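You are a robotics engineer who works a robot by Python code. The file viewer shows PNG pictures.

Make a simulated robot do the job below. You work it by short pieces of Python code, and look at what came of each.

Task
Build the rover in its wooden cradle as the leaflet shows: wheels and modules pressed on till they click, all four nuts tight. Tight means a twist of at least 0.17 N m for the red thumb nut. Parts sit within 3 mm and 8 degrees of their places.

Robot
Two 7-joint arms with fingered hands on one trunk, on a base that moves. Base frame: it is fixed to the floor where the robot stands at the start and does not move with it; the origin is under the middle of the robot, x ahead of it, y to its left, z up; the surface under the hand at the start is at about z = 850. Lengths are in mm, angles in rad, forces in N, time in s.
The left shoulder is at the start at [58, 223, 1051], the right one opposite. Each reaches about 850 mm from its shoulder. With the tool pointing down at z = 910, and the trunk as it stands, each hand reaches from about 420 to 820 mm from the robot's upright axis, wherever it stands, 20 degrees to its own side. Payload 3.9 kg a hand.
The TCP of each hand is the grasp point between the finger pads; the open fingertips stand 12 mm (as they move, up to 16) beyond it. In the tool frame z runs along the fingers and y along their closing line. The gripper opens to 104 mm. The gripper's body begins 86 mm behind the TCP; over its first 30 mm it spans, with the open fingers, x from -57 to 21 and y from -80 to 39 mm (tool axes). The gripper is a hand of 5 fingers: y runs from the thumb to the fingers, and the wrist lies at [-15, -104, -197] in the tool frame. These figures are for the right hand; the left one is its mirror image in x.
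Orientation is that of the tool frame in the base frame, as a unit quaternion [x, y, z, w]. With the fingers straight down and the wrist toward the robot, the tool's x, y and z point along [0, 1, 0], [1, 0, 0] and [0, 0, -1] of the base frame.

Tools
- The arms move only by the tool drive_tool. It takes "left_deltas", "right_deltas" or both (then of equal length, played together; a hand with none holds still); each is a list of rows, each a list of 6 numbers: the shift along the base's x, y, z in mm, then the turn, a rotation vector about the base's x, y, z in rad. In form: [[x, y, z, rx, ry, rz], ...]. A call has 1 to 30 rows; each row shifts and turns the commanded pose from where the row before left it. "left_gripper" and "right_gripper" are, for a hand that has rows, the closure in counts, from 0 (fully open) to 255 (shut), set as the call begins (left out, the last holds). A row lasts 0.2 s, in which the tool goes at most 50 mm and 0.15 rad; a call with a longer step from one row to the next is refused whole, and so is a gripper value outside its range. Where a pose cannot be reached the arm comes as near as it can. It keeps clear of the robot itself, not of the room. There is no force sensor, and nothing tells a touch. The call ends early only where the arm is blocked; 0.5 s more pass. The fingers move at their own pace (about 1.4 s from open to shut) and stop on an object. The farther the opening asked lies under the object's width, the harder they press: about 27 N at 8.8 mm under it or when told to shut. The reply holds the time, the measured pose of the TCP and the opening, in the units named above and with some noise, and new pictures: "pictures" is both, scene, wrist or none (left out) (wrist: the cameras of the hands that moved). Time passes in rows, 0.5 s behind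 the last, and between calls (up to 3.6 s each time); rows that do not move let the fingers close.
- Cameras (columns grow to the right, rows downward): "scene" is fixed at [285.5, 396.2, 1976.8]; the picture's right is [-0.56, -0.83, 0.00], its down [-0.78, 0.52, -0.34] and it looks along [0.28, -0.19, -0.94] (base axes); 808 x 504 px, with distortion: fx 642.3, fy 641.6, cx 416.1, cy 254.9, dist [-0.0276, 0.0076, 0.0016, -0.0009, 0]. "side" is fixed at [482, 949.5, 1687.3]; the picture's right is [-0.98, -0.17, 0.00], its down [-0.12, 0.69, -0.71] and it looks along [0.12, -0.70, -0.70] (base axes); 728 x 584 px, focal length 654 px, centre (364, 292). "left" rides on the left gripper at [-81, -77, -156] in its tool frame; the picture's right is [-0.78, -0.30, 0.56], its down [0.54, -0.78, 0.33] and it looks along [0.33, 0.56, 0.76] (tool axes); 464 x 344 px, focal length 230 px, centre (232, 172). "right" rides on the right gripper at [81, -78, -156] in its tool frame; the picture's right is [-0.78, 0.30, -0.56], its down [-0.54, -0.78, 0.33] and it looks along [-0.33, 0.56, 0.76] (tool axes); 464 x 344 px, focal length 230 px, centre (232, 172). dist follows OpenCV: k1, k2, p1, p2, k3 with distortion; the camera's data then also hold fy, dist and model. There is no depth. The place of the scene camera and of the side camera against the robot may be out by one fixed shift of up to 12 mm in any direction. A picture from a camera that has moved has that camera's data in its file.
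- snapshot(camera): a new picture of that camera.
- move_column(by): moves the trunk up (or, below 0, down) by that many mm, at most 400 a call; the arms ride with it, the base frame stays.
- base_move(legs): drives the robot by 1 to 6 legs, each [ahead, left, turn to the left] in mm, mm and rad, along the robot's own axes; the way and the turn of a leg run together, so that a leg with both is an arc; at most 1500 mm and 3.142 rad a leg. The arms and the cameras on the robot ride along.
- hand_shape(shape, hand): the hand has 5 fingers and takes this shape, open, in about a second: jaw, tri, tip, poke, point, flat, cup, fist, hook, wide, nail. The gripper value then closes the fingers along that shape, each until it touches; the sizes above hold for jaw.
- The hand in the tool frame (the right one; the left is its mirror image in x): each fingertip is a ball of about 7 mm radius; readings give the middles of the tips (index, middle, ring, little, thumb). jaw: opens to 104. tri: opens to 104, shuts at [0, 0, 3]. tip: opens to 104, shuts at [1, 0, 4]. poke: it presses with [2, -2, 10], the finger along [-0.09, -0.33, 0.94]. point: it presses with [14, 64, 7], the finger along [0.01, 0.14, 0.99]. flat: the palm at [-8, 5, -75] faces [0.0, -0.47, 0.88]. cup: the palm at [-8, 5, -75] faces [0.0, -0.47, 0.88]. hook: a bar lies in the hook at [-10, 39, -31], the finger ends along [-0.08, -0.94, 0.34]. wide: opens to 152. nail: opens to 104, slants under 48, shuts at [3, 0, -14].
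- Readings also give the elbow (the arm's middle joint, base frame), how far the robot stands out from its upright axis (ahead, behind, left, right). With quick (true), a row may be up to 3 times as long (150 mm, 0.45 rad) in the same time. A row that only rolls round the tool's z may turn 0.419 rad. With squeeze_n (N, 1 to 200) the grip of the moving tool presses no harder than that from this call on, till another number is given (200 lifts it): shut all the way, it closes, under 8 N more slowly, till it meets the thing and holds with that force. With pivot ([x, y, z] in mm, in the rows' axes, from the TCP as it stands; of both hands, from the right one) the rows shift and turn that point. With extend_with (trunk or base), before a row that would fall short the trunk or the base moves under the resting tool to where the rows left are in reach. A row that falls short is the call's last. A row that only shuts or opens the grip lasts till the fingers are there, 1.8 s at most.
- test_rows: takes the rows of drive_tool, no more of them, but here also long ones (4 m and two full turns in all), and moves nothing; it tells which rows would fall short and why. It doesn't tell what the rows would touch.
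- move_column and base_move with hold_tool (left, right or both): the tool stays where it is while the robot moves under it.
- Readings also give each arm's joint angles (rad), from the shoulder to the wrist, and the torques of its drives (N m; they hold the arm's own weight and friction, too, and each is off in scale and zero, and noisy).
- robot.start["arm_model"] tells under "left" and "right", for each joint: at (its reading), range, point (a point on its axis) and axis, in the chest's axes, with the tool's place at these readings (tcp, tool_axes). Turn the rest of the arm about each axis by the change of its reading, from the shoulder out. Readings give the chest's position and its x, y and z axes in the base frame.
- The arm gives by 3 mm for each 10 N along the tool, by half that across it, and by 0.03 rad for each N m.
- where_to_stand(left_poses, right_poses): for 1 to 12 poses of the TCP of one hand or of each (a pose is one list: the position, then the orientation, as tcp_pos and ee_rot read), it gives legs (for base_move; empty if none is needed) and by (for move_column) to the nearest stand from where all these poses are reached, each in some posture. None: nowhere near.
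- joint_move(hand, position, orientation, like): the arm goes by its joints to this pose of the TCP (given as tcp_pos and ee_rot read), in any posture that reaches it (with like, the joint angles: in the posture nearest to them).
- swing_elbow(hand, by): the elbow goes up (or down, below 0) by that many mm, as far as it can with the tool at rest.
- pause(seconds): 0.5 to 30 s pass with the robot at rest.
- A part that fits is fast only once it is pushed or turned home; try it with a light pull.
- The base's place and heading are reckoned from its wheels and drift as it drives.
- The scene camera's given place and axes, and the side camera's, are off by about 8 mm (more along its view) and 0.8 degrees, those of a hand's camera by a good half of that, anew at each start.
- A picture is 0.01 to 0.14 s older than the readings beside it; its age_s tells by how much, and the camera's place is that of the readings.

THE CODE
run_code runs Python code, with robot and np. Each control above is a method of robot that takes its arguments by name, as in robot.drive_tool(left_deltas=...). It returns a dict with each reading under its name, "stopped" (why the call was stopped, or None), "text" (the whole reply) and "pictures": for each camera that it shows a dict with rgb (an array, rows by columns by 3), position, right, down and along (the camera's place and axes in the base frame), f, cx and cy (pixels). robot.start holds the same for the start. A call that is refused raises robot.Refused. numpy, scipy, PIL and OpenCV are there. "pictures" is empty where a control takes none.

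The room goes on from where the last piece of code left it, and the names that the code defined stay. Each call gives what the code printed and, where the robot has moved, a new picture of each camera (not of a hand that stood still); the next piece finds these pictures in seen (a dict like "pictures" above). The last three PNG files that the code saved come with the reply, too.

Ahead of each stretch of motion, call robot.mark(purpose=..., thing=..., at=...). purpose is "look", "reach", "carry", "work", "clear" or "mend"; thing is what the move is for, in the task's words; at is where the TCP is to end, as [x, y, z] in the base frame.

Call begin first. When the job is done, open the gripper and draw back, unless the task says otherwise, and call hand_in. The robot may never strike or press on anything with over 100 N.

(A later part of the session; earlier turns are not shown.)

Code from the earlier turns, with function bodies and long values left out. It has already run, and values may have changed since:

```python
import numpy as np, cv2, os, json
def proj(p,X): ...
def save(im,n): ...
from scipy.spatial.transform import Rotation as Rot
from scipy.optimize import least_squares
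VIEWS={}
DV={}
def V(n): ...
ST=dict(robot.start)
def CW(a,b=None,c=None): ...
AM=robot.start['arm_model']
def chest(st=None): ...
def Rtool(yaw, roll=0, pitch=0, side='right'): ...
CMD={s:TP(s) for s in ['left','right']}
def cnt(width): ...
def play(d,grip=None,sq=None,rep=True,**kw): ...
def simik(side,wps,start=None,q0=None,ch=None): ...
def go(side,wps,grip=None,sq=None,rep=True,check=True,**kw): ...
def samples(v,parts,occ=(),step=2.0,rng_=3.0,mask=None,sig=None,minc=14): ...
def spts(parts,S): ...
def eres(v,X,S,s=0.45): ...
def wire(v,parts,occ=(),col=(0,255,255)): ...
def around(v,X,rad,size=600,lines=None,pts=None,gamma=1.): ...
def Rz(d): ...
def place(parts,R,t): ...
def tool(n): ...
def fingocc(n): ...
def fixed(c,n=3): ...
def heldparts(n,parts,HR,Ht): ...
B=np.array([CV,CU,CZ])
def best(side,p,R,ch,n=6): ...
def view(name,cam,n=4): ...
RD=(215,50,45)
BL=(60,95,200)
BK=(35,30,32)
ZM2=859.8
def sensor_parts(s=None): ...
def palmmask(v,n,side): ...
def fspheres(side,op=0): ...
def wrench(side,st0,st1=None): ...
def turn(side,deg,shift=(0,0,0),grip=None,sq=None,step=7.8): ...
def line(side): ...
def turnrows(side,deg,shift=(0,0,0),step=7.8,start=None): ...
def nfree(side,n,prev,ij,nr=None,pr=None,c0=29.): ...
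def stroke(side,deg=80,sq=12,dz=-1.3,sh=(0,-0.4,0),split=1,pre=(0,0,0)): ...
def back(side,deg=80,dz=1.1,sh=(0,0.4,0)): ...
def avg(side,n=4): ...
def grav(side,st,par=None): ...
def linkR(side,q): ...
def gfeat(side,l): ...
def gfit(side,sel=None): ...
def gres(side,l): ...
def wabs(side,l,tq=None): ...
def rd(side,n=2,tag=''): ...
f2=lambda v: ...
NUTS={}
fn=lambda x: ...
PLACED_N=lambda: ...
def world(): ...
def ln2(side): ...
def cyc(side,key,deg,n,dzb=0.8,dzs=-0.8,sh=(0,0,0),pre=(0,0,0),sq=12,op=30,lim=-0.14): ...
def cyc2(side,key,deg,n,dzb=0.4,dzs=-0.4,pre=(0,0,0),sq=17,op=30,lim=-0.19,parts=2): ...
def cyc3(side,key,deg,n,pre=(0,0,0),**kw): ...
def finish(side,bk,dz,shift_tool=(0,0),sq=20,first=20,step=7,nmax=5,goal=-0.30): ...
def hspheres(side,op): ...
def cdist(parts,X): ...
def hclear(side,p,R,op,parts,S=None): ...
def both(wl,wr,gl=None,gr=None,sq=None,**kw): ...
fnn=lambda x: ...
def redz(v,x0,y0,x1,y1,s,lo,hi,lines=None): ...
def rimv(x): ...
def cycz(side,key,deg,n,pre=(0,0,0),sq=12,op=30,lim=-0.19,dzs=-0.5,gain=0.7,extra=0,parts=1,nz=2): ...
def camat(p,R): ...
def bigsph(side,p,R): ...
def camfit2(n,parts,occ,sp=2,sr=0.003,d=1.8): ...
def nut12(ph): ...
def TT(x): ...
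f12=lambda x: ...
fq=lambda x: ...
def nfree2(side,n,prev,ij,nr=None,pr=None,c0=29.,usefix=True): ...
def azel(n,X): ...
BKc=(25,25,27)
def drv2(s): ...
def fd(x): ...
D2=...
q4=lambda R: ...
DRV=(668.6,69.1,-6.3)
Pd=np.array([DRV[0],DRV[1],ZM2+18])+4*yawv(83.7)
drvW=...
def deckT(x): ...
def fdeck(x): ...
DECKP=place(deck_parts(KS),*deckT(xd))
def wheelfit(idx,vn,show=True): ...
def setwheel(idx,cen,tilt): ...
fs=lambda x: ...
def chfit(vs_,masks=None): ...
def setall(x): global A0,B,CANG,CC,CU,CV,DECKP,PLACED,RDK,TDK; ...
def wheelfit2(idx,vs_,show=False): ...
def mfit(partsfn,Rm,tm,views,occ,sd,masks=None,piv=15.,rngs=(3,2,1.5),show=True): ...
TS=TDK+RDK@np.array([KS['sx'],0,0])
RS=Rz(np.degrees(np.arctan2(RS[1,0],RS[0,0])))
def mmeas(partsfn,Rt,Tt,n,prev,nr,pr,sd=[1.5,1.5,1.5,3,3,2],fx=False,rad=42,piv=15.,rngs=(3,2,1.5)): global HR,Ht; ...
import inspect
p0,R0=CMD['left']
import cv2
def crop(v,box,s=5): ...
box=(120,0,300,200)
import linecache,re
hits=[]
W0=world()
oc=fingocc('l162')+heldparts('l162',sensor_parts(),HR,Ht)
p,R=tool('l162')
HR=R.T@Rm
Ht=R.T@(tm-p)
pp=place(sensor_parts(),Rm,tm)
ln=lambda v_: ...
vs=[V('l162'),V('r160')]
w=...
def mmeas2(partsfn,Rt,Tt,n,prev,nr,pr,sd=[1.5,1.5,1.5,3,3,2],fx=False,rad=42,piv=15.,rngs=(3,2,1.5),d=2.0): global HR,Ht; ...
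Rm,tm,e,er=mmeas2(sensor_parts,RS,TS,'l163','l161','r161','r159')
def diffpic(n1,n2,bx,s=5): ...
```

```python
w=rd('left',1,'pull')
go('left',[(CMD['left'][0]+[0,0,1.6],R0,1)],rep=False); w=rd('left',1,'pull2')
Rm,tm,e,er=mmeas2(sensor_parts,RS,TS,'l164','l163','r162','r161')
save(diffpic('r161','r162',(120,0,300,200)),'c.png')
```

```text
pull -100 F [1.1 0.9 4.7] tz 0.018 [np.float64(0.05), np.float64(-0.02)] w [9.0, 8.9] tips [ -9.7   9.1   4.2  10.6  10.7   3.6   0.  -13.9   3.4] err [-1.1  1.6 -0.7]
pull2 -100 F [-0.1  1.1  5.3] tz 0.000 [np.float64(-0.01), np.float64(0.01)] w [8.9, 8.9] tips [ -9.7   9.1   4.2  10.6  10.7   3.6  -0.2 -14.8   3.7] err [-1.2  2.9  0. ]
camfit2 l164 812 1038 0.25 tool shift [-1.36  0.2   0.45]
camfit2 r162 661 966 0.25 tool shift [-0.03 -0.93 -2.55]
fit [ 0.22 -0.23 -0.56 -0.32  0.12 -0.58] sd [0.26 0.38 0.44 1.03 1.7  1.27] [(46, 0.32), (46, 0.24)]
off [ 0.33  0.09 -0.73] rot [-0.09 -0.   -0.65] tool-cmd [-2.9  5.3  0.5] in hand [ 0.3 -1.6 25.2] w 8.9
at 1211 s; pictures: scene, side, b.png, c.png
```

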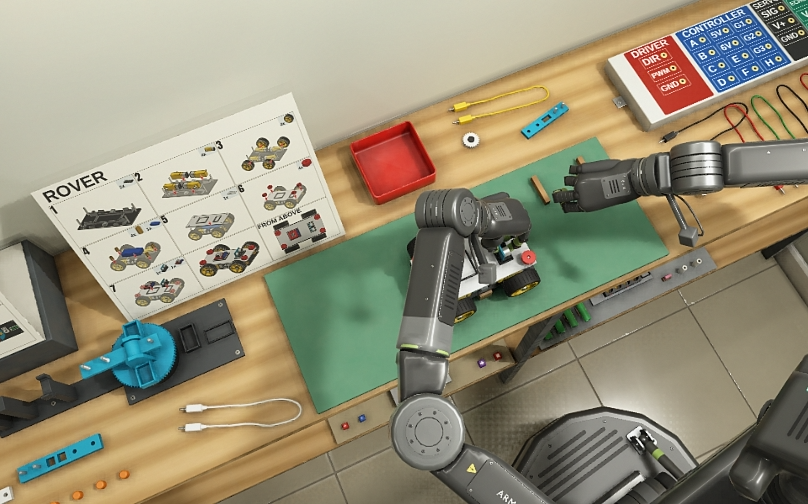

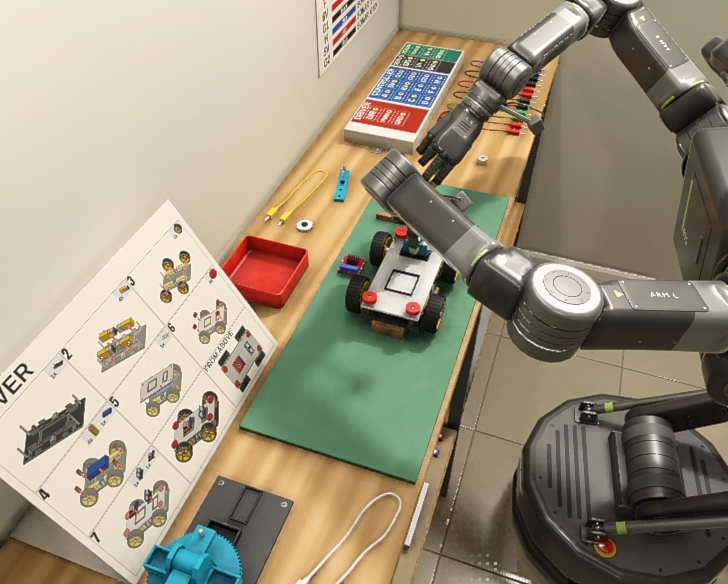

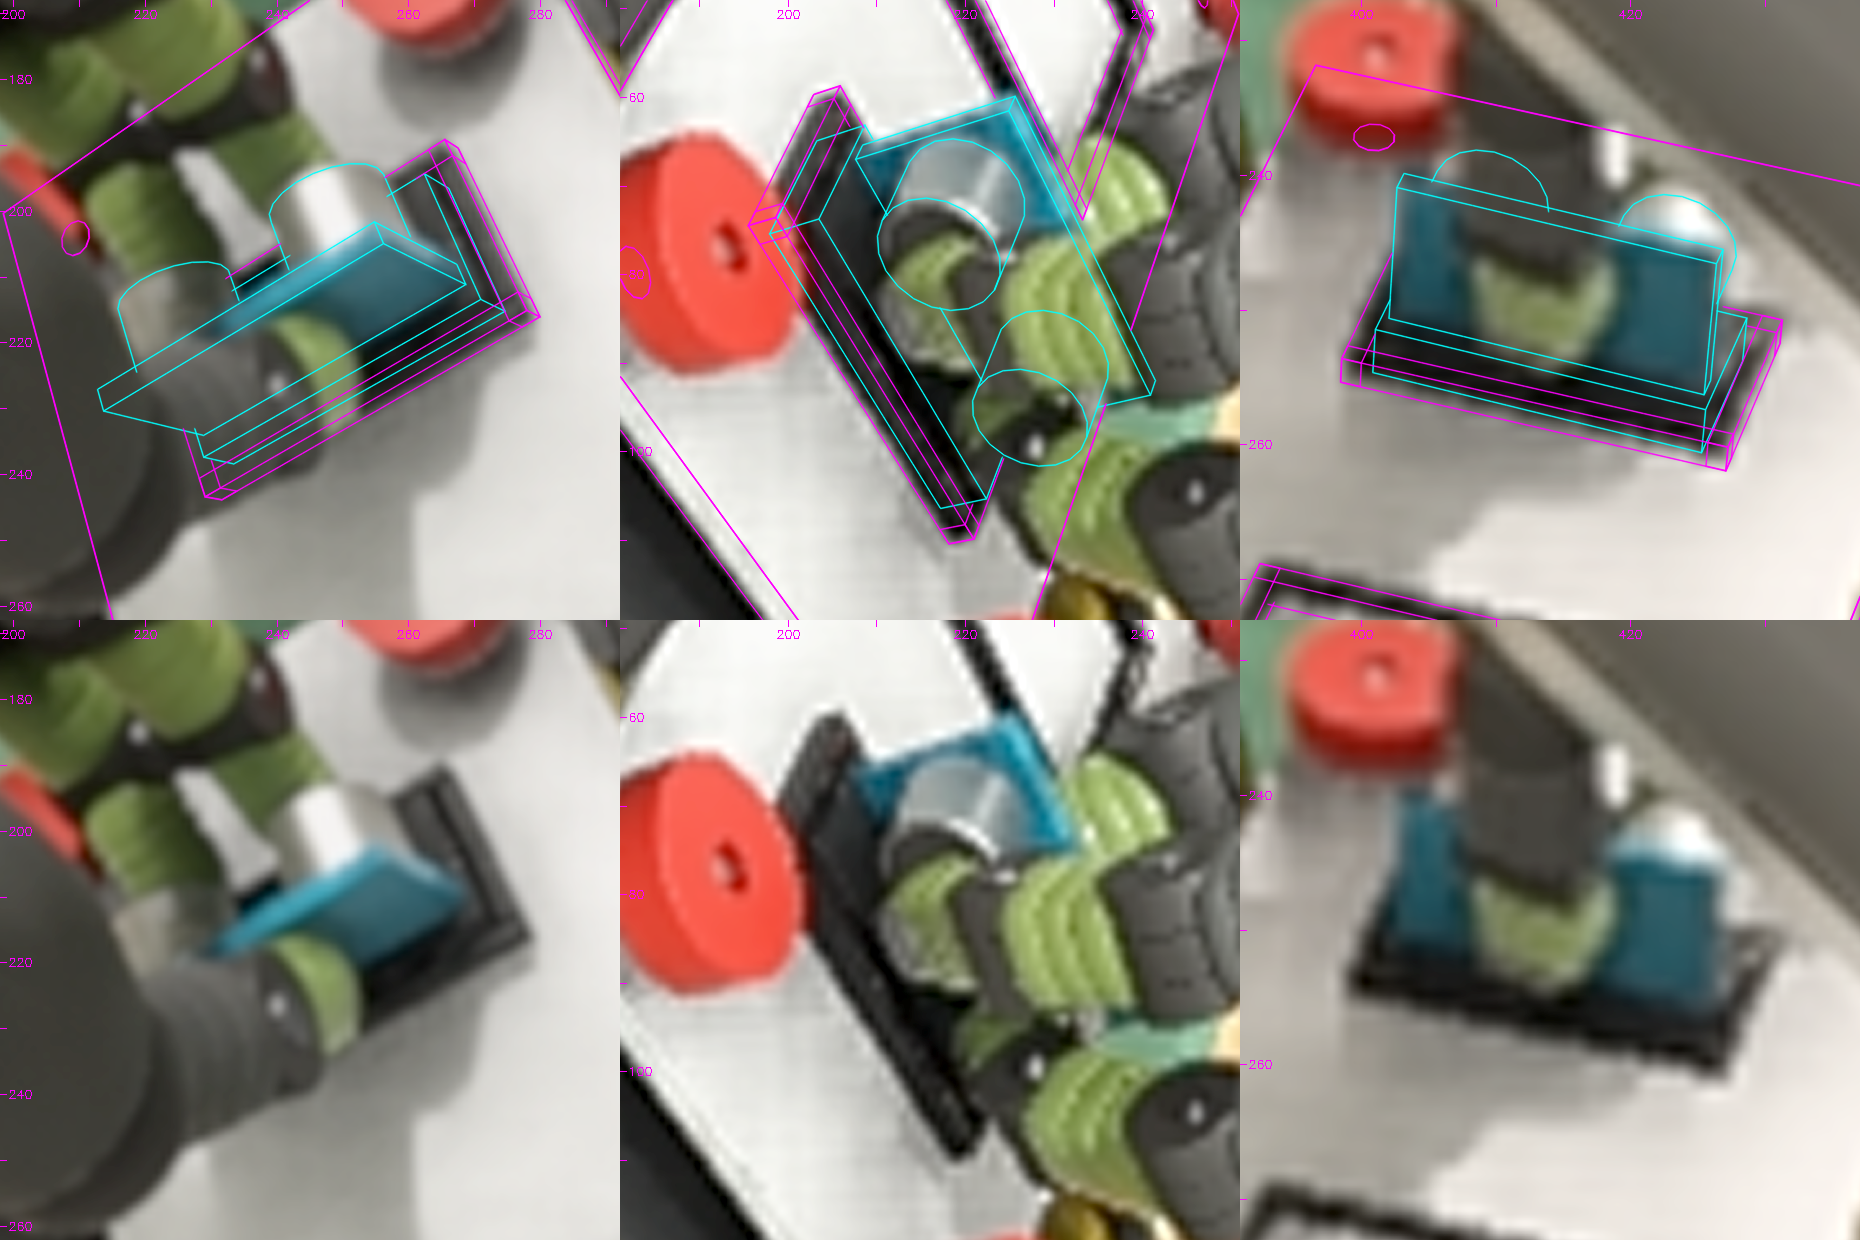

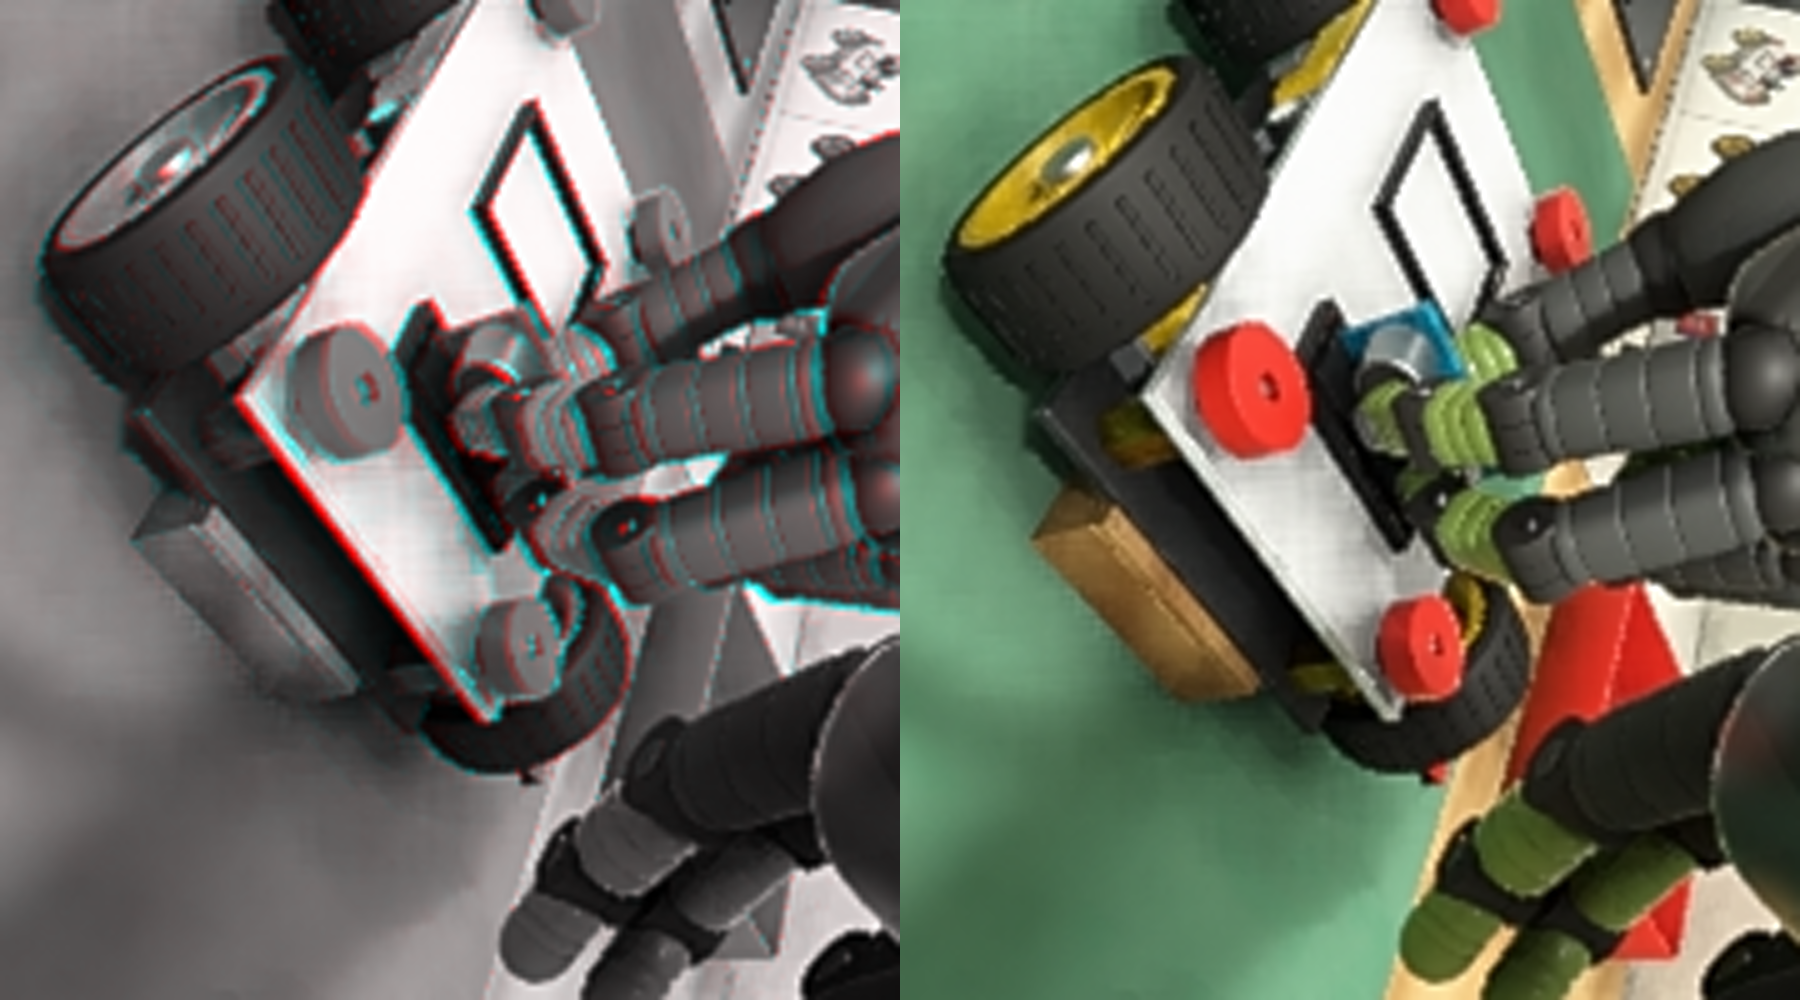

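```python
go('left',[(CMD['left'][0]-[0,0,4.3],R0,2)],rep=False); w=ln2('left')
p1=CMD['left'][0]
robot.mark(purpose='clear',thing='sensor module',at=(p1+[0,0,50]).tolist())
play({'left':np.zeros((3,6))},{'left':cnt(34)},rep=False); w=ln2('left')
assert ST['left_width']>24
go('left',[(p1+[0,0,50],R0,3)],rep=False); w=ln2('left')
NUTS['sensor']=place(sensor_parts(),RS,TS-[0,0,0.5])
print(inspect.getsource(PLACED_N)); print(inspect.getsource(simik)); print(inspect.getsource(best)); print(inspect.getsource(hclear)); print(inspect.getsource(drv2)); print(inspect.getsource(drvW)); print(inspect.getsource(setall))
```

```text
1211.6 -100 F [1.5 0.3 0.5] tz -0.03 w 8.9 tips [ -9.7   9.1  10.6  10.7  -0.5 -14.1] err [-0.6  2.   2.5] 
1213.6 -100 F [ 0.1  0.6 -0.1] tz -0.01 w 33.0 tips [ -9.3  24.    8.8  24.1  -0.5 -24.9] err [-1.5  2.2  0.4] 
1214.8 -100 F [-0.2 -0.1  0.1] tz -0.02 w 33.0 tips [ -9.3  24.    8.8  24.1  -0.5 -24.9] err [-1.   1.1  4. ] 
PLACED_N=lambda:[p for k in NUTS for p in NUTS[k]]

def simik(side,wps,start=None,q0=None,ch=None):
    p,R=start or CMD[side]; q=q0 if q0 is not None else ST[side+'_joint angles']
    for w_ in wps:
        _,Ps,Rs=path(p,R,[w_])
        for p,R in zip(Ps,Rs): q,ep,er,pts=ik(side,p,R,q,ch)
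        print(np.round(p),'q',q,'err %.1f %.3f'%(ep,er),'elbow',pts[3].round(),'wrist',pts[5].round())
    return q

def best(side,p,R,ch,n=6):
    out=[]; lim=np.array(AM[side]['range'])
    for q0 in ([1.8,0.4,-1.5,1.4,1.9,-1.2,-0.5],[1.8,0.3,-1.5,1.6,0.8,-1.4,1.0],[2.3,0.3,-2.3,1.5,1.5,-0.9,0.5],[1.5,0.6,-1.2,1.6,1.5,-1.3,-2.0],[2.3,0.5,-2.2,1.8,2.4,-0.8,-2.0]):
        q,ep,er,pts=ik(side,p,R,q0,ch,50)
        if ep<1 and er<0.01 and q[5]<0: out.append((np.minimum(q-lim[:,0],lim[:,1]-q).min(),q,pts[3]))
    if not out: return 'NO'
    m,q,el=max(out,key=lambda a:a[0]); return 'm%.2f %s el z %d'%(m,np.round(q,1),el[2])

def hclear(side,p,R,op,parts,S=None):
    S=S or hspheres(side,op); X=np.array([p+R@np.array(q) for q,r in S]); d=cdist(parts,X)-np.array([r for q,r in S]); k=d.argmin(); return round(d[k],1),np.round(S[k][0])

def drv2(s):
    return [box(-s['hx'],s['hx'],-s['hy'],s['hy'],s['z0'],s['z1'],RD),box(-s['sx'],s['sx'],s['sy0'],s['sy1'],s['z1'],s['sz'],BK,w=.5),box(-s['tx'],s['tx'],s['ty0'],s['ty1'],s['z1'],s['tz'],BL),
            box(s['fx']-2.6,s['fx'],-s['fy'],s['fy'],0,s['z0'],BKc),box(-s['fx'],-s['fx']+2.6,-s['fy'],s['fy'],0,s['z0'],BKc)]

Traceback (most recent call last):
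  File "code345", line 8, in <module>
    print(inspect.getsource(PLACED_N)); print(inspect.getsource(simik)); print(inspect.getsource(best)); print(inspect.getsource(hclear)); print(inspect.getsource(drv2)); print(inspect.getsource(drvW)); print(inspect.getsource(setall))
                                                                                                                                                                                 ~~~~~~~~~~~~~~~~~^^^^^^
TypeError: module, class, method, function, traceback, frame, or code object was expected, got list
at 1215 s; pictures: scene, left, side
```

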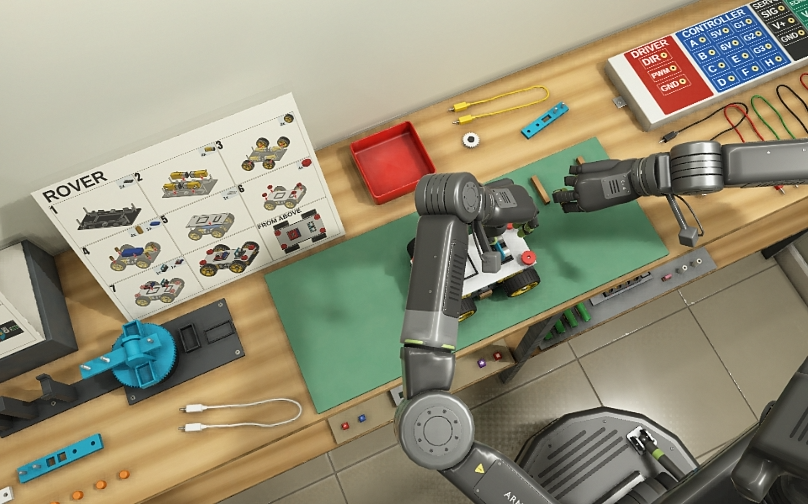

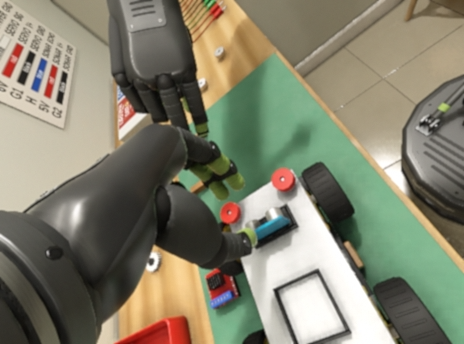

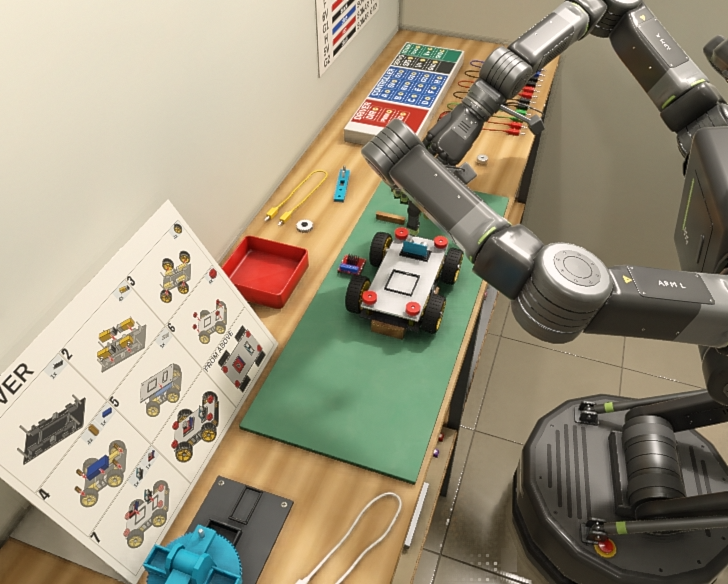

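```python
vs_,vc_=fixed('side',8),fixed('scene',8)
x=chfit([vs_]); 
view('l165','left',6); DV['l165']=DV['l164'].copy(); vl=camfit2('l165',world(),fingocc('l165'),d=2.0)
view('r163','right',6); DV['r163']=DV['r159'].copy(); vr=camfit2('r163',world(),fingocc('l165'),d=1.5)
Wn=[p for p in world() if not any(p is q for q in NUTS['sensor'])]
Rm,tm=mfit(sensor_parts,RS,TS,[vl,vr,vs_],fingocc('l165')+Wn,[1.5,1.5,1.5,3,3,2])
print('sensor',(B@(tm-TS)).round(2),np.degrees(B@Rot.from_matrix(Rm@RS.T).as_rotvec()).round(2))
DS=dict(D2,z1=9.,sz=22.8,tz=16.6,sy0=-13.6,sy1=2.6,sx=9.3,ty0=13.2,ty1=21.6,tx=17.,hx=20.4,hy=21.7,fx=20.2,fy=21.7); print(DS)
pp=place(sensor_parts(),Rm,tm)
dc=np.array([DRV[0],DRV[1],ZM2+10])
save(np.vstack([np.hstack([around(v_,tm+[0,0,12],42,620,lines=wire(v_,pp)+wire(v_,DECKP,pp,col=(255,0,255)),gamma=.75) for v_ in (vl,vr,vs_)]),np.hstack([around(vl,dc,42,620,lines=wire(vl,drvW),gamma=.75),around(vl,dc,42,620,gamma=.75),around(vs_,dc,42,620,lines=wire(vs_,drvW),gamma=.75)])]),'b.png')
Pp=CW(0.03,29-4,27.1+18)
c,Rc_=chest(); print(c,ST['stands out'],ST['robot x, y, heading'])
for dx,dy in((0,0),(50,0),(0,-60),(50,-60),(70,-60),(50,-100)):
    ch=(c+[dx,dy,0],Rc_)
    print((dx,dy),'pick',best('left',Pd,Rtool(83.7,0,4,'left'),ch),'| up',best('left',Pd+[0,0,70],Rtool(83.7,0,4,'left'),ch),'| place',best('left',Pp,Rtool(-99.1,0,4,'left'),ch))
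print(ST['left_joint angles'],AM['left']['range'])
```

```text
fit [0.01 0.15 0.01] sd [0.08 0.14 0.08] [(1154, 0.35)]
camfit2 l165 960 1237 0.25 tool shift [-1.21  1.66  0.41]
camfit2 r163 878 1192 0.25 tool shift [ 0.22  0.13 -0.39]
fit [ 0.38  0.24 -0.66  0.62 -0.3   0.08] sd [0.2  0.17 0.16 0.77 0.67 0.66] [(78, 0.23), (117, 0.25), (66, 0.35)]
sensor [ 0.46  0.41 -0.66] [ 0.62 -0.3   0.08]
{'hx': 20.4, 'hy': 21.7, 'z0': 7.6, 'z1': 9.0, 'sx': 9.3, 'sy0': -13.6, 'sy1': 2.6, 'sz': 22.8, 'tx': 17.0, 'ty0': 13.2, 'ty1': 21.6, 'tz': 16.6, 'fx': 20.2, 'fy': 21.7}
[   7.7   28.4 1056.5] [655.0, 423.0, 384.0, 512.0] [-9.1, 27.1, 0.004]
(0, 0) pick NO | up NO | place m0.51 [ 1.8  0.5 -1.4  1.1  2.  -1.5 -1.1] el z 1074
(50, 0) pick m0.18 [ 2.  -0.2 -2.3  0.7  1.9 -1.7  2.2] el z 1127 | up m0.15 [ 2.1 -0.3 -2.3  0.6  2.  -1.8  2. ] el z 1153 | place m0.58 [ 1.8  0.6 -1.4  1.4  2.  -1.4 -0.9] el z 1071
(0, -60) pick NO | up NO | place m0.49 [ 2.   0.6 -1.8  1.1  2.4 -1.4 -1.3] el z 1125
(50, -60) pick m0.25 [ 2.1 -0.1 -2.3  0.9  1.9 -1.6  2.2] el z 1153 | up m0.25 [ 2.2 -0.1 -2.3  0.8  1.9 -1.7  2.1] el z 1184 | place m0.52 [ 1.8  0.7 -1.4  1.4  2.1 -1.5 -1. ] el z 1068
(70, -60) pick m0.25 [ 2.2 -0.  -2.3  1.   1.9 -1.6  2.3] el z 1169 | up m0.26 [ 2.3 -0.  -2.3  1.   2.  -1.7  2.2] el z 1201 | place m0.54 [ 1.8  0.8 -1.4  1.5  2.1 -1.5 -1. ] el z 1068
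(50, -100) pick m0.23 [ 2.1  0.  -2.3  1.   1.9 -1.6  2.2] el z 1163 | up m0.24 [ 2.2  0.  -2.3  0.9  1.9 -1.7  2.1] el z 1195 | place m0.48 [ 2.1  0.8 -1.9  1.4  2.4 -1.3 -1.2] el z 1132
[1.977, 0.354, -1.571, 1.072, 2.285, -1.4, -1.009] [[-1.15192, 2.96706], [-0.40143, 2.56563], [-2.56563, 2.56563], [0.03491, 2.51327], [-2.86234, 2.86234], [-2.00713, 2.00713], [-3.00197, 3.00197]]
at 1215 s; pictures: b.png
```

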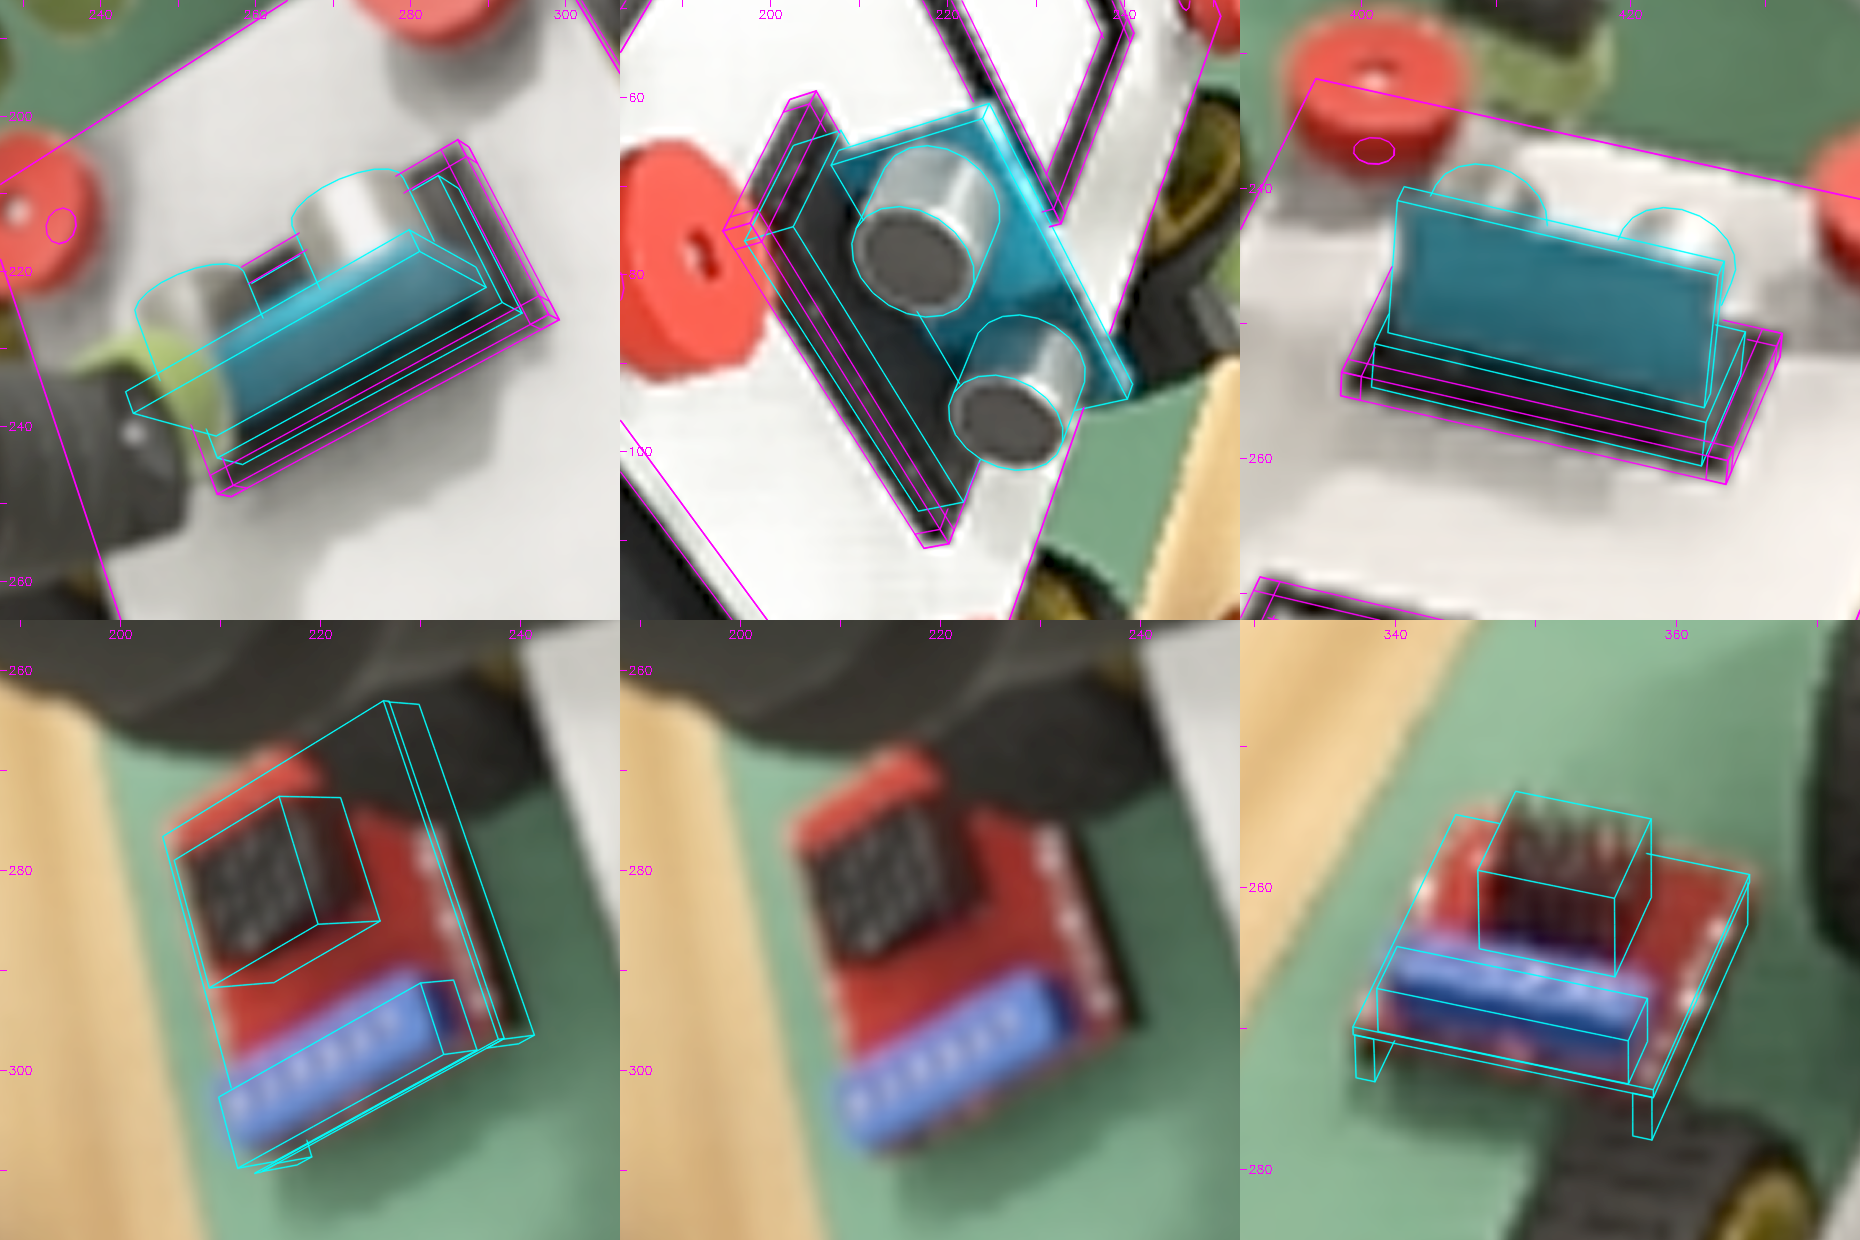

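```python
x=np.array([0.01,0.15,0.01]); setall(x)
cands=[]
for n in VIEWS:
    try:
        v=V(n)
    except Exception: continue
    d_=dc-np.array(v['position']); z_=d_@np.array(v['along'])
    if z_<50: continue
    uv=proj(v,dc[None])[0]; h,w_=v['rgb'].shape[:2]
    if 25<uv[0]<w_-25 and 25<uv[1]<h-25:
        im=v['rgb'][int(uv[1])-14:int(uv[1])+14,int(uv[0])-14:int(uv[0])+14].astype(float)
        red=((im[...,0]>1.6*im[...,1])&(im[...,0]>80)).mean(); blue=((im[...,2]>1.3*im[...,0])&(im[...,2]>90)).mean()
        if red>0.08: cands.append((np.linalg.norm(d_)/v['f'],n,round(red,2),round(blue,2),(d_/np.linalg.norm(d_)).round(2),n in DV and np.abs(DV[n]).sum()>0))
cands.sort(key=lambda a:a[0]); print(len(cands))
for c_ in cands[:60]: print(c_)
ims=[]
for c_ in cands[:24]:
    im=around(V(c_[1]),dc,42,320,gamma=.75).copy(); cv2.putText(im,c_[1],(5,310),0,0.7,(255,255,0),2); ims.append(im)
save(np.vstack([np.hstack(ims[i:i+6]) for i in range(0,24,6)]),'b.png')
```

```text
114
(np.float64(0.7346309276984258), 'l140', np.float64(0.31), np.float64(0.0), array([ 0.09,  0.23, -0.97]), np.True_)
(np.float64(0.7358295881146469), 'l139', np.float64(0.36), np.float64(0.0), array([ 0.1 ,  0.23, -0.97]), np.True_)
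(np.float64(0.7974412535563562), 'r131', np.float64(0.23), np.float64(0.0), array([ 0.51,  0.06, -0.86]), np.True_)
(np.float64(0.8021488218881715), 'r130', np.float64(0.21), np.float64(0.0), array([ 0.51,  0.06, -0.86]), np.True_)
(np.float64(0.838181515540941), 'l138', np.float64(0.38), np.float64(0.0), array([ 0.09,  0.2 , -0.97]), np.True_)
(np.float64(0.8856842223007416), 'r129', np.float64(0.35), np.float64(0.01), array([ 0.46,  0.05, -0.89]), np.True_)
(np.float64(1.0138546994117854), 'l135', np.float64(0.41), np.float64(0.0), array([ 0.39, -0.09, -0.92]), np.True_)
(np.float64(1.0173851402254093), 'l136', np.float64(0.34), np.float64(0.0), array([ 0.4 , -0.09, -0.91]), np.True_)
(np.float64(1.0237172984512233), 'l134', np.float64(0.39), np.float64(0.0), array([ 0.39, -0.1 , -0.91]), np.True_)
(np.float64(1.0280376920516505), 'l133', np.float64(0.44), np.float64(0.0), array([ 0.39, -0.09, -0.91]), np.True_)
(np.float64(1.0369048017508171), 'l137', np.float64(0.41), np.float64(0.0), array([ 0.38, -0.09, -0.92]), np.True_)
(np.float64(1.0479325362801368), 'r75', np.float64(0.43), np.float64(0.11), array([ 0.47, -0.29, -0.83]), np.True_)
(np.float64(1.054860653732667), 'r29', np.float64(0.36), np.float64(0.16), array([ 0.47, -0.37, -0.8 ]), np.True_)
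(np.float64(1.0783372936788707), 'l37', np.float64(0.48), np.float64(0.06), array([ 0.6 , -0.07, -0.79]), np.True_)
(np.float64(1.0910493432940154), 'r74', np.float64(0.42), np.float64(0.13), array([ 0.45, -0.28, -0.85]), np.True_)
(np.float64(1.1065793969385282), 'r27', np.float64(0.36), np.float64(0.17), array([ 0.52, -0.38, -0.77]), np.True_)
(np.float64(1.116087347016633), 'r71a', np.float64(0.34), np.float64(0.06), array([ 0.77, -0.09, -0.63]), np.True_)
(np.float64(1.1164912739986965), 'r71', np.float64(0.33), np.float64(0.07), array([ 0.77, -0.09, -0.63]), np.True_)
(np.float64(1.1228968425264776), 'l39', np.float64(0.33), np.float64(0.03), array([ 0.8 , -0.21, -0.56]), np.True_)
(np.float64(1.1228968425264776), 'l39b', np.float64(0.31), np.float64(0.03), array([ 0.8 , -0.21, -0.56]), np.True_)
(np.float64(1.1245101189069422), 'l36', np.float64(0.47), np.float64(0.09), array([ 0.53, -0.02, -0.85]), np.True_)
(np.float64(1.1283881646337324), 'r73', np.float64(0.43), np.float64(0.12), array([ 0.44, -0.27, -0.86]), np.True_)
(np.float64(1.1294164499947867), 'l38', np.float64(0.46), np.float64(0.05), array([ 0.81, -0.21, -0.55]), np.True_)
(np.float64(1.1328691195157898), 'r72', np.float64(0.45), np.float64(0.11), array([ 0.38, -0.21, -0.9 ]), np.True_)
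(np.float64(1.13569189414001), 'l155', np.float64(0.33), np.float64(0.04), array([ 0.53, -0.23, -0.82]), np.True_)
(np.float64(1.1360656081719063), 'r26', np.float64(0.34), np.float64(0.18), array([ 0.46, -0.39, -0.8 ]), np.True_)
(np.float64(1.1361697163695295), 'l154', np.float64(0.34), np.float64(0.04), array([ 0.53, -0.23, -0.82]), np.True_)
(np.float64(1.1596289249920364), 'l55', np.float64(0.51), np.float64(0.03), array([ 0.45, -0.12, -0.88]), np.True_)
(np.float64(1.1631264039531166), 'r6', np.float64(0.38), np.float64(0.2), array([ 0.55,  0.56, -0.62]), np.True_)
(np.float64(1.1664911861686245), 'r30', np.float64(0.33), np.float64(0.19), array([ 0.5 , -0.34, -0.79]), np.True_)
(np.float64(1.1747262411844082), 'r28', np.float64(0.34), np.float64(0.17), array([ 0.49, -0.36, -0.79]), np.True_)
(np.float64(1.179904776025615), 'r31', np.float64(0.36), np.float64(0.19), array([ 0.51, -0.33, -0.79]), np.True_)
(np.float64(1.1849762562111694), 'r70', np.float64(0.32), np.float64(0.09), array([ 0.74, -0.09, -0.67]), np.True_)
(np.float64(1.2017064415681549), 'r5', np.float64(0.37), np.float64(0.23), array([ 0.51,  0.55, -0.66]), np.True_)
(np.float64(1.2360378246343104), 'r3', np.float64(0.21), np.float64(0.18), array([ 0.55,  0.56, -0.62]), np.True_)
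(np.float64(1.300404969262771), 'l162', np.float64(0.36), np.float64(0.09), array([ 0.59, -0.31, -0.74]), np.True_)
(np.float64(1.3023482127382418), 'l163', np.float64(0.4), np.float64(0.1), array([ 0.59, -0.3 , -0.75]), np.True_)
(np.float64(1.304986682406722), 'l164', np.float64(0.38), np.float64(0.11), array([ 0.59, -0.3 , -0.75]), np.True_)
(np.float64(1.308807594772843), 'l161', np.float64(0.39), np.float64(0.1), array([ 0.59, -0.3 , -0.75]), np.True_)
(np.float64(1.3288110158899107), 'l160', np.float64(0.37), np.float64(0.09), array([ 0.58, -0.3 , -0.76]), np.True_)
(np.float64(1.3393592555010958), 'r4', np.float64(0.35), np.float64(0.2), array([ 0.54,  0.62, -0.56]), np.True_)
(np.float64(1.3409415327466245), 'r18', np.float64(0.36), np.float64(0.16), array([ 0.7 , -0.32, -0.63]), np.True_)
(np.float64(1.341433278999865), 'l159', np.float64(0.37), np.float64(0.1), array([ 0.58, -0.29, -0.76]), np.True_)
(np.float64(1.3453338852241832), 'r19', np.float64(0.35), np.float64(0.16), array([ 0.71, -0.32, -0.63]), np.True_)
(np.float64(1.3752037262495826), 'r59', np.float64(0.1), np.float64(0.08), array([ 0.56,  0.61, -0.56]), np.True_)
(np.float64(1.386007647047818), 'r76', np.float64(0.34), np.float64(0.19), array([ 0.42,  0.51, -0.75]), np.True_)
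(np.float64(1.3864862701835152), 'r78', np.float64(0.34), np.float64(0.19), array([ 0.43,  0.51, -0.75]), np.True_)
(np.float64(1.3876985175508032), 'r77', np.float64(0.32), np.float64(0.19), array([ 0.43,  0.51, -0.75]), np.True_)
(np.float64(1.400192315038815), 'r137', np.float64(0.19), np.float64(0.11), array([ 0.76, -0.12, -0.64]), np.True_)
(np.float64(1.4073806685502068), 'r140', np.float64(0.18), np.float64(0.11), array([ 0.76, -0.1 , -0.64]), np.True_)
(np.float64(1.4117755176238032), 'r139', np.float64(0.17), np.float64(0.1), array([ 0.76, -0.11, -0.64]), np.True_)
(np.float64(1.4119228075023238), 'r138', np.float64(0.18), np.float64(0.12), array([ 0.76, -0.11, -0.64]), np.True_)
(np.float64(1.4122915246268346), 'r17', np.float64(0.33), np.float64(0.15), array([ 0.71, -0.34, -0.61]), np.True_)
(np.float64(1.415164894980674), 'r136', np.float64(0.19), np.float64(0.11), array([ 0.75, -0.11, -0.65]), np.True_)
(np.float64(1.4496271391173654), 'r58', np.float64(0.13), np.float64(0.13), array([ 0.53,  0.57, -0.63]), np.True_)
(np.float64(1.4530014078950502), 'l57', np.float64(0.15), np.float64(0.15), array([ 0.71, -0.49, -0.5 ]), np.True_)
(np.float64(1.4574907244026734), 'l58', np.float64(0.16), np.float64(0.16), array([ 0.71, -0.49, -0.5 ]), np.True_)
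(np.float64(1.4574907451520598), 'l59', np.float64(0.16), np.float64(0.16), array([ 0.71, -0.49, -0.5 ]), np.True_)
(np.float64(1.4655587567440331), 'r20', np.float64(0.36), np.float64(0.14), array([ 0.65, -0.29, -0.7 ]), np.True_)
(np.float64(1.4721487263260322), 'l165', np.float64(0.36), np.float64(0.12), array([ 0.52, -0.27, -0.81]), np.True_)
at 1215 s; pictures: b.png
```

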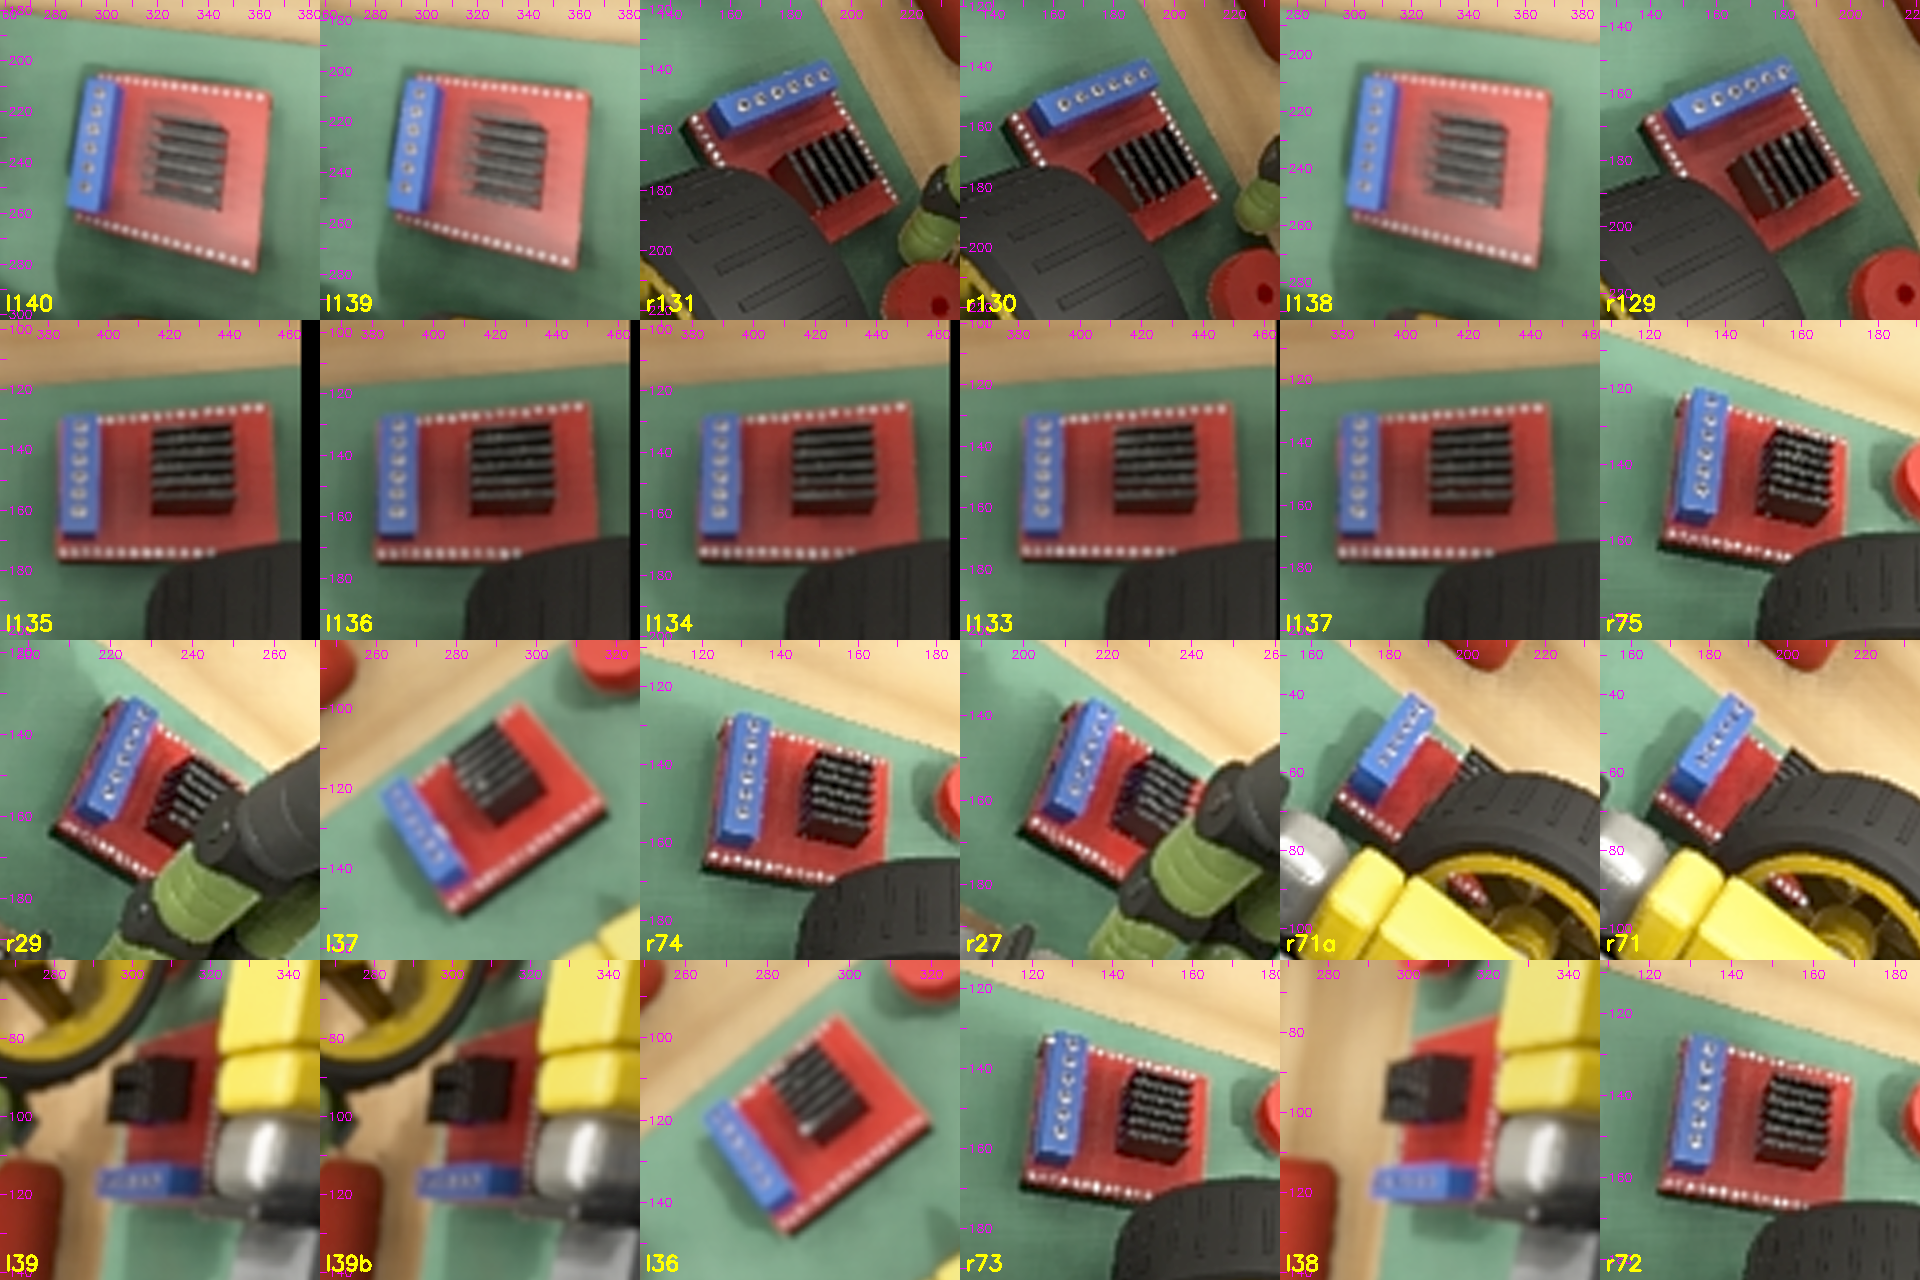

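```python
KEYS=['hx','hy','z1','sx0','sx1','sy0','sy1','sz','tx0','tx1','ty0','ty1','tz','fx','fy']
def drv3(s):
    z0=s['z1']-1.6
    return [box(-s['hx'],s['hx'],-s['hy'],s['hy'],z0,s['z1'],RD),box(s['sx0'],s['sx1'],s['sy0'],s['sy1'],s['z1'],s['sz'],BK,w=.7),box(s['tx0'],s['tx1'],s['ty0'],s['ty1'],s['z1'],s['tz'],BL),
            box(s['fx']-2.5,s['fx'],-s['fy'],s['fy'],0,z0,BKc),box(-s['fx'],-s['fx']+2.5,-s['fy'],s['fy'],0,z0,BKc)]
D3=dict(hx=21,hy=21.5,z1=9,sx0=-9,sx1=9,sy0=-14,sy1=2,sz=22.8,tx0=-16,tx1=16,ty0=12.5,ty1=20,tz=17.5,fx=20.6,fy=21)
names_=['l140','l138','r131','r129','l135','r75','l37','l36','r72','r6','r5','r76','l155','l165','r18','r74']
dviews=[V(n) for n in names_]+[vs_]
wheelFR=[p for p in world()]
def occfor(n):
    late=n in('r131','r129','l135','r75','r72','r74','r76','l155','l165','side')
    return wheelFR if late else []
nv=len(dviews); 
def unpack(y): return dict(zip(KEYS,y[3:3+len(KEYS)])),y[:3],y[3+len(KEYS):].reshape(nv,3)
y0_=np.r_[DRV,[D3[k] for k in KEYS],np.zeros(3*nv)]; sdv=np.r_[2,2,3,np.full(len(KEYS),2.),np.tile([1.2,1.2,1.2],nv)]; y_=y0_.copy()
def mod(y,i):
    s,po,sh=unpack(y); return place(drv3(s),Rz(po[2]),np.array([po[0],po[1],ZM2])+sh[i])
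for rg in (4,3,2,1.5,1.5):
    SS=[samples(v,mod(y_,i),occfor((names_+['side'])[i]),rng_=rg) for i,v in enumerate(dviews)]
    def f_(u):
        y=y0_+u*sdv; return np.concatenate([0.5*eres(v,spts(mod(y,i),S),S) for i,(v,S) in enumerate(zip(dviews,SS)) if S and len(S['K'])]+[u])
    s_=least_squares(f_,(y_-y0_)/sdv,method='lm',max_nfev=600); y_=y0_+s_.x*sdv
sdo=np.sqrt(np.diag(np.linalg.inv(s_.jac.T@s_.jac)))*sdv
s,po,sh=unpack(y_); print(po,sdo[:3]); print({k:(round(s[k],1),round(e_,1)) for k,e_ in zip(KEYS,sdo[3:])}); print(sh.round(1).tolist())
ims=[]
for i,v in enumerate(dviews):
    im=around(v,dc,38,330,lines=wire(v,mod(y_,i)),gamma=.75).copy(); cv2.putText(im,(names_+['side'])[i],(5,320),0,0.7,(255,255,0),2); ims.append(im)
ims.append(ims[0]*0)
save(np.vstack([np.hstack(ims[i:i+6]) for i in range(0,18,6)]),'b.png')
```

```text
[667.94  68.55  -6.46] [0.36 0.31 0.14]
{'hx': (np.float64(19.7), np.float64(0.1)), 'hy': (np.float64(22.3), np.float64(0.1)), 'z1': (np.float64(8.5), np.float64(0.4)), 'sx0': (np.float64(-8.8), np.float64(0.1)), 'sx1': (np.float64(10.6), np.float64(0.2)), 'sy0': (np.float64(-13.9), np.float64(0.1)), 'sy1': (np.float64(1.4), np.float64(0.1)), 'sz': (np.float64(20.9), np.float64(0.4)), 'tx0': (np.float64(-15.8), np.float64(0.1)), 'tx1': (np.float64(17.9), np.float64(0.2)), 'ty0': (np.float64(12.7), np.float64(0.1)), 'ty1': (np.float64(20.6), np.float64(0.1)), 'tz': (np.float64(17.5), np.float64(0.4)), 'fx': (np.float64(19.7), np.float64(0.2)), 'fy': (np.float64(21.9), np.float64(0.2))}
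[[-0.2, -0.3, 1.9], [-0.0, -0.4, 2.5], [0.8, 1.0, 0.4], [0.5, 1.2, 0.3], [0.4, 1.5, -0.6], [0.5, -0.5, -0.8], [0.3, -0.2, -0.3], [-0.0, -0.0, -0.6], [-0.0, -0.1, -0.8], [-0.3, -0.1, 0.2], [-0.5, -0.1, 0.2], [-0.1, -0.0, 0.4], [-0.8, -0.4, -1.1], [-0.5, -0.4, 0.1], [-0.1, -0.7, 0.1], [0.3, -0.4, -0.7], [-0.5, -0.4, 0.3]]
at 1215 s; pictures: b.png
```

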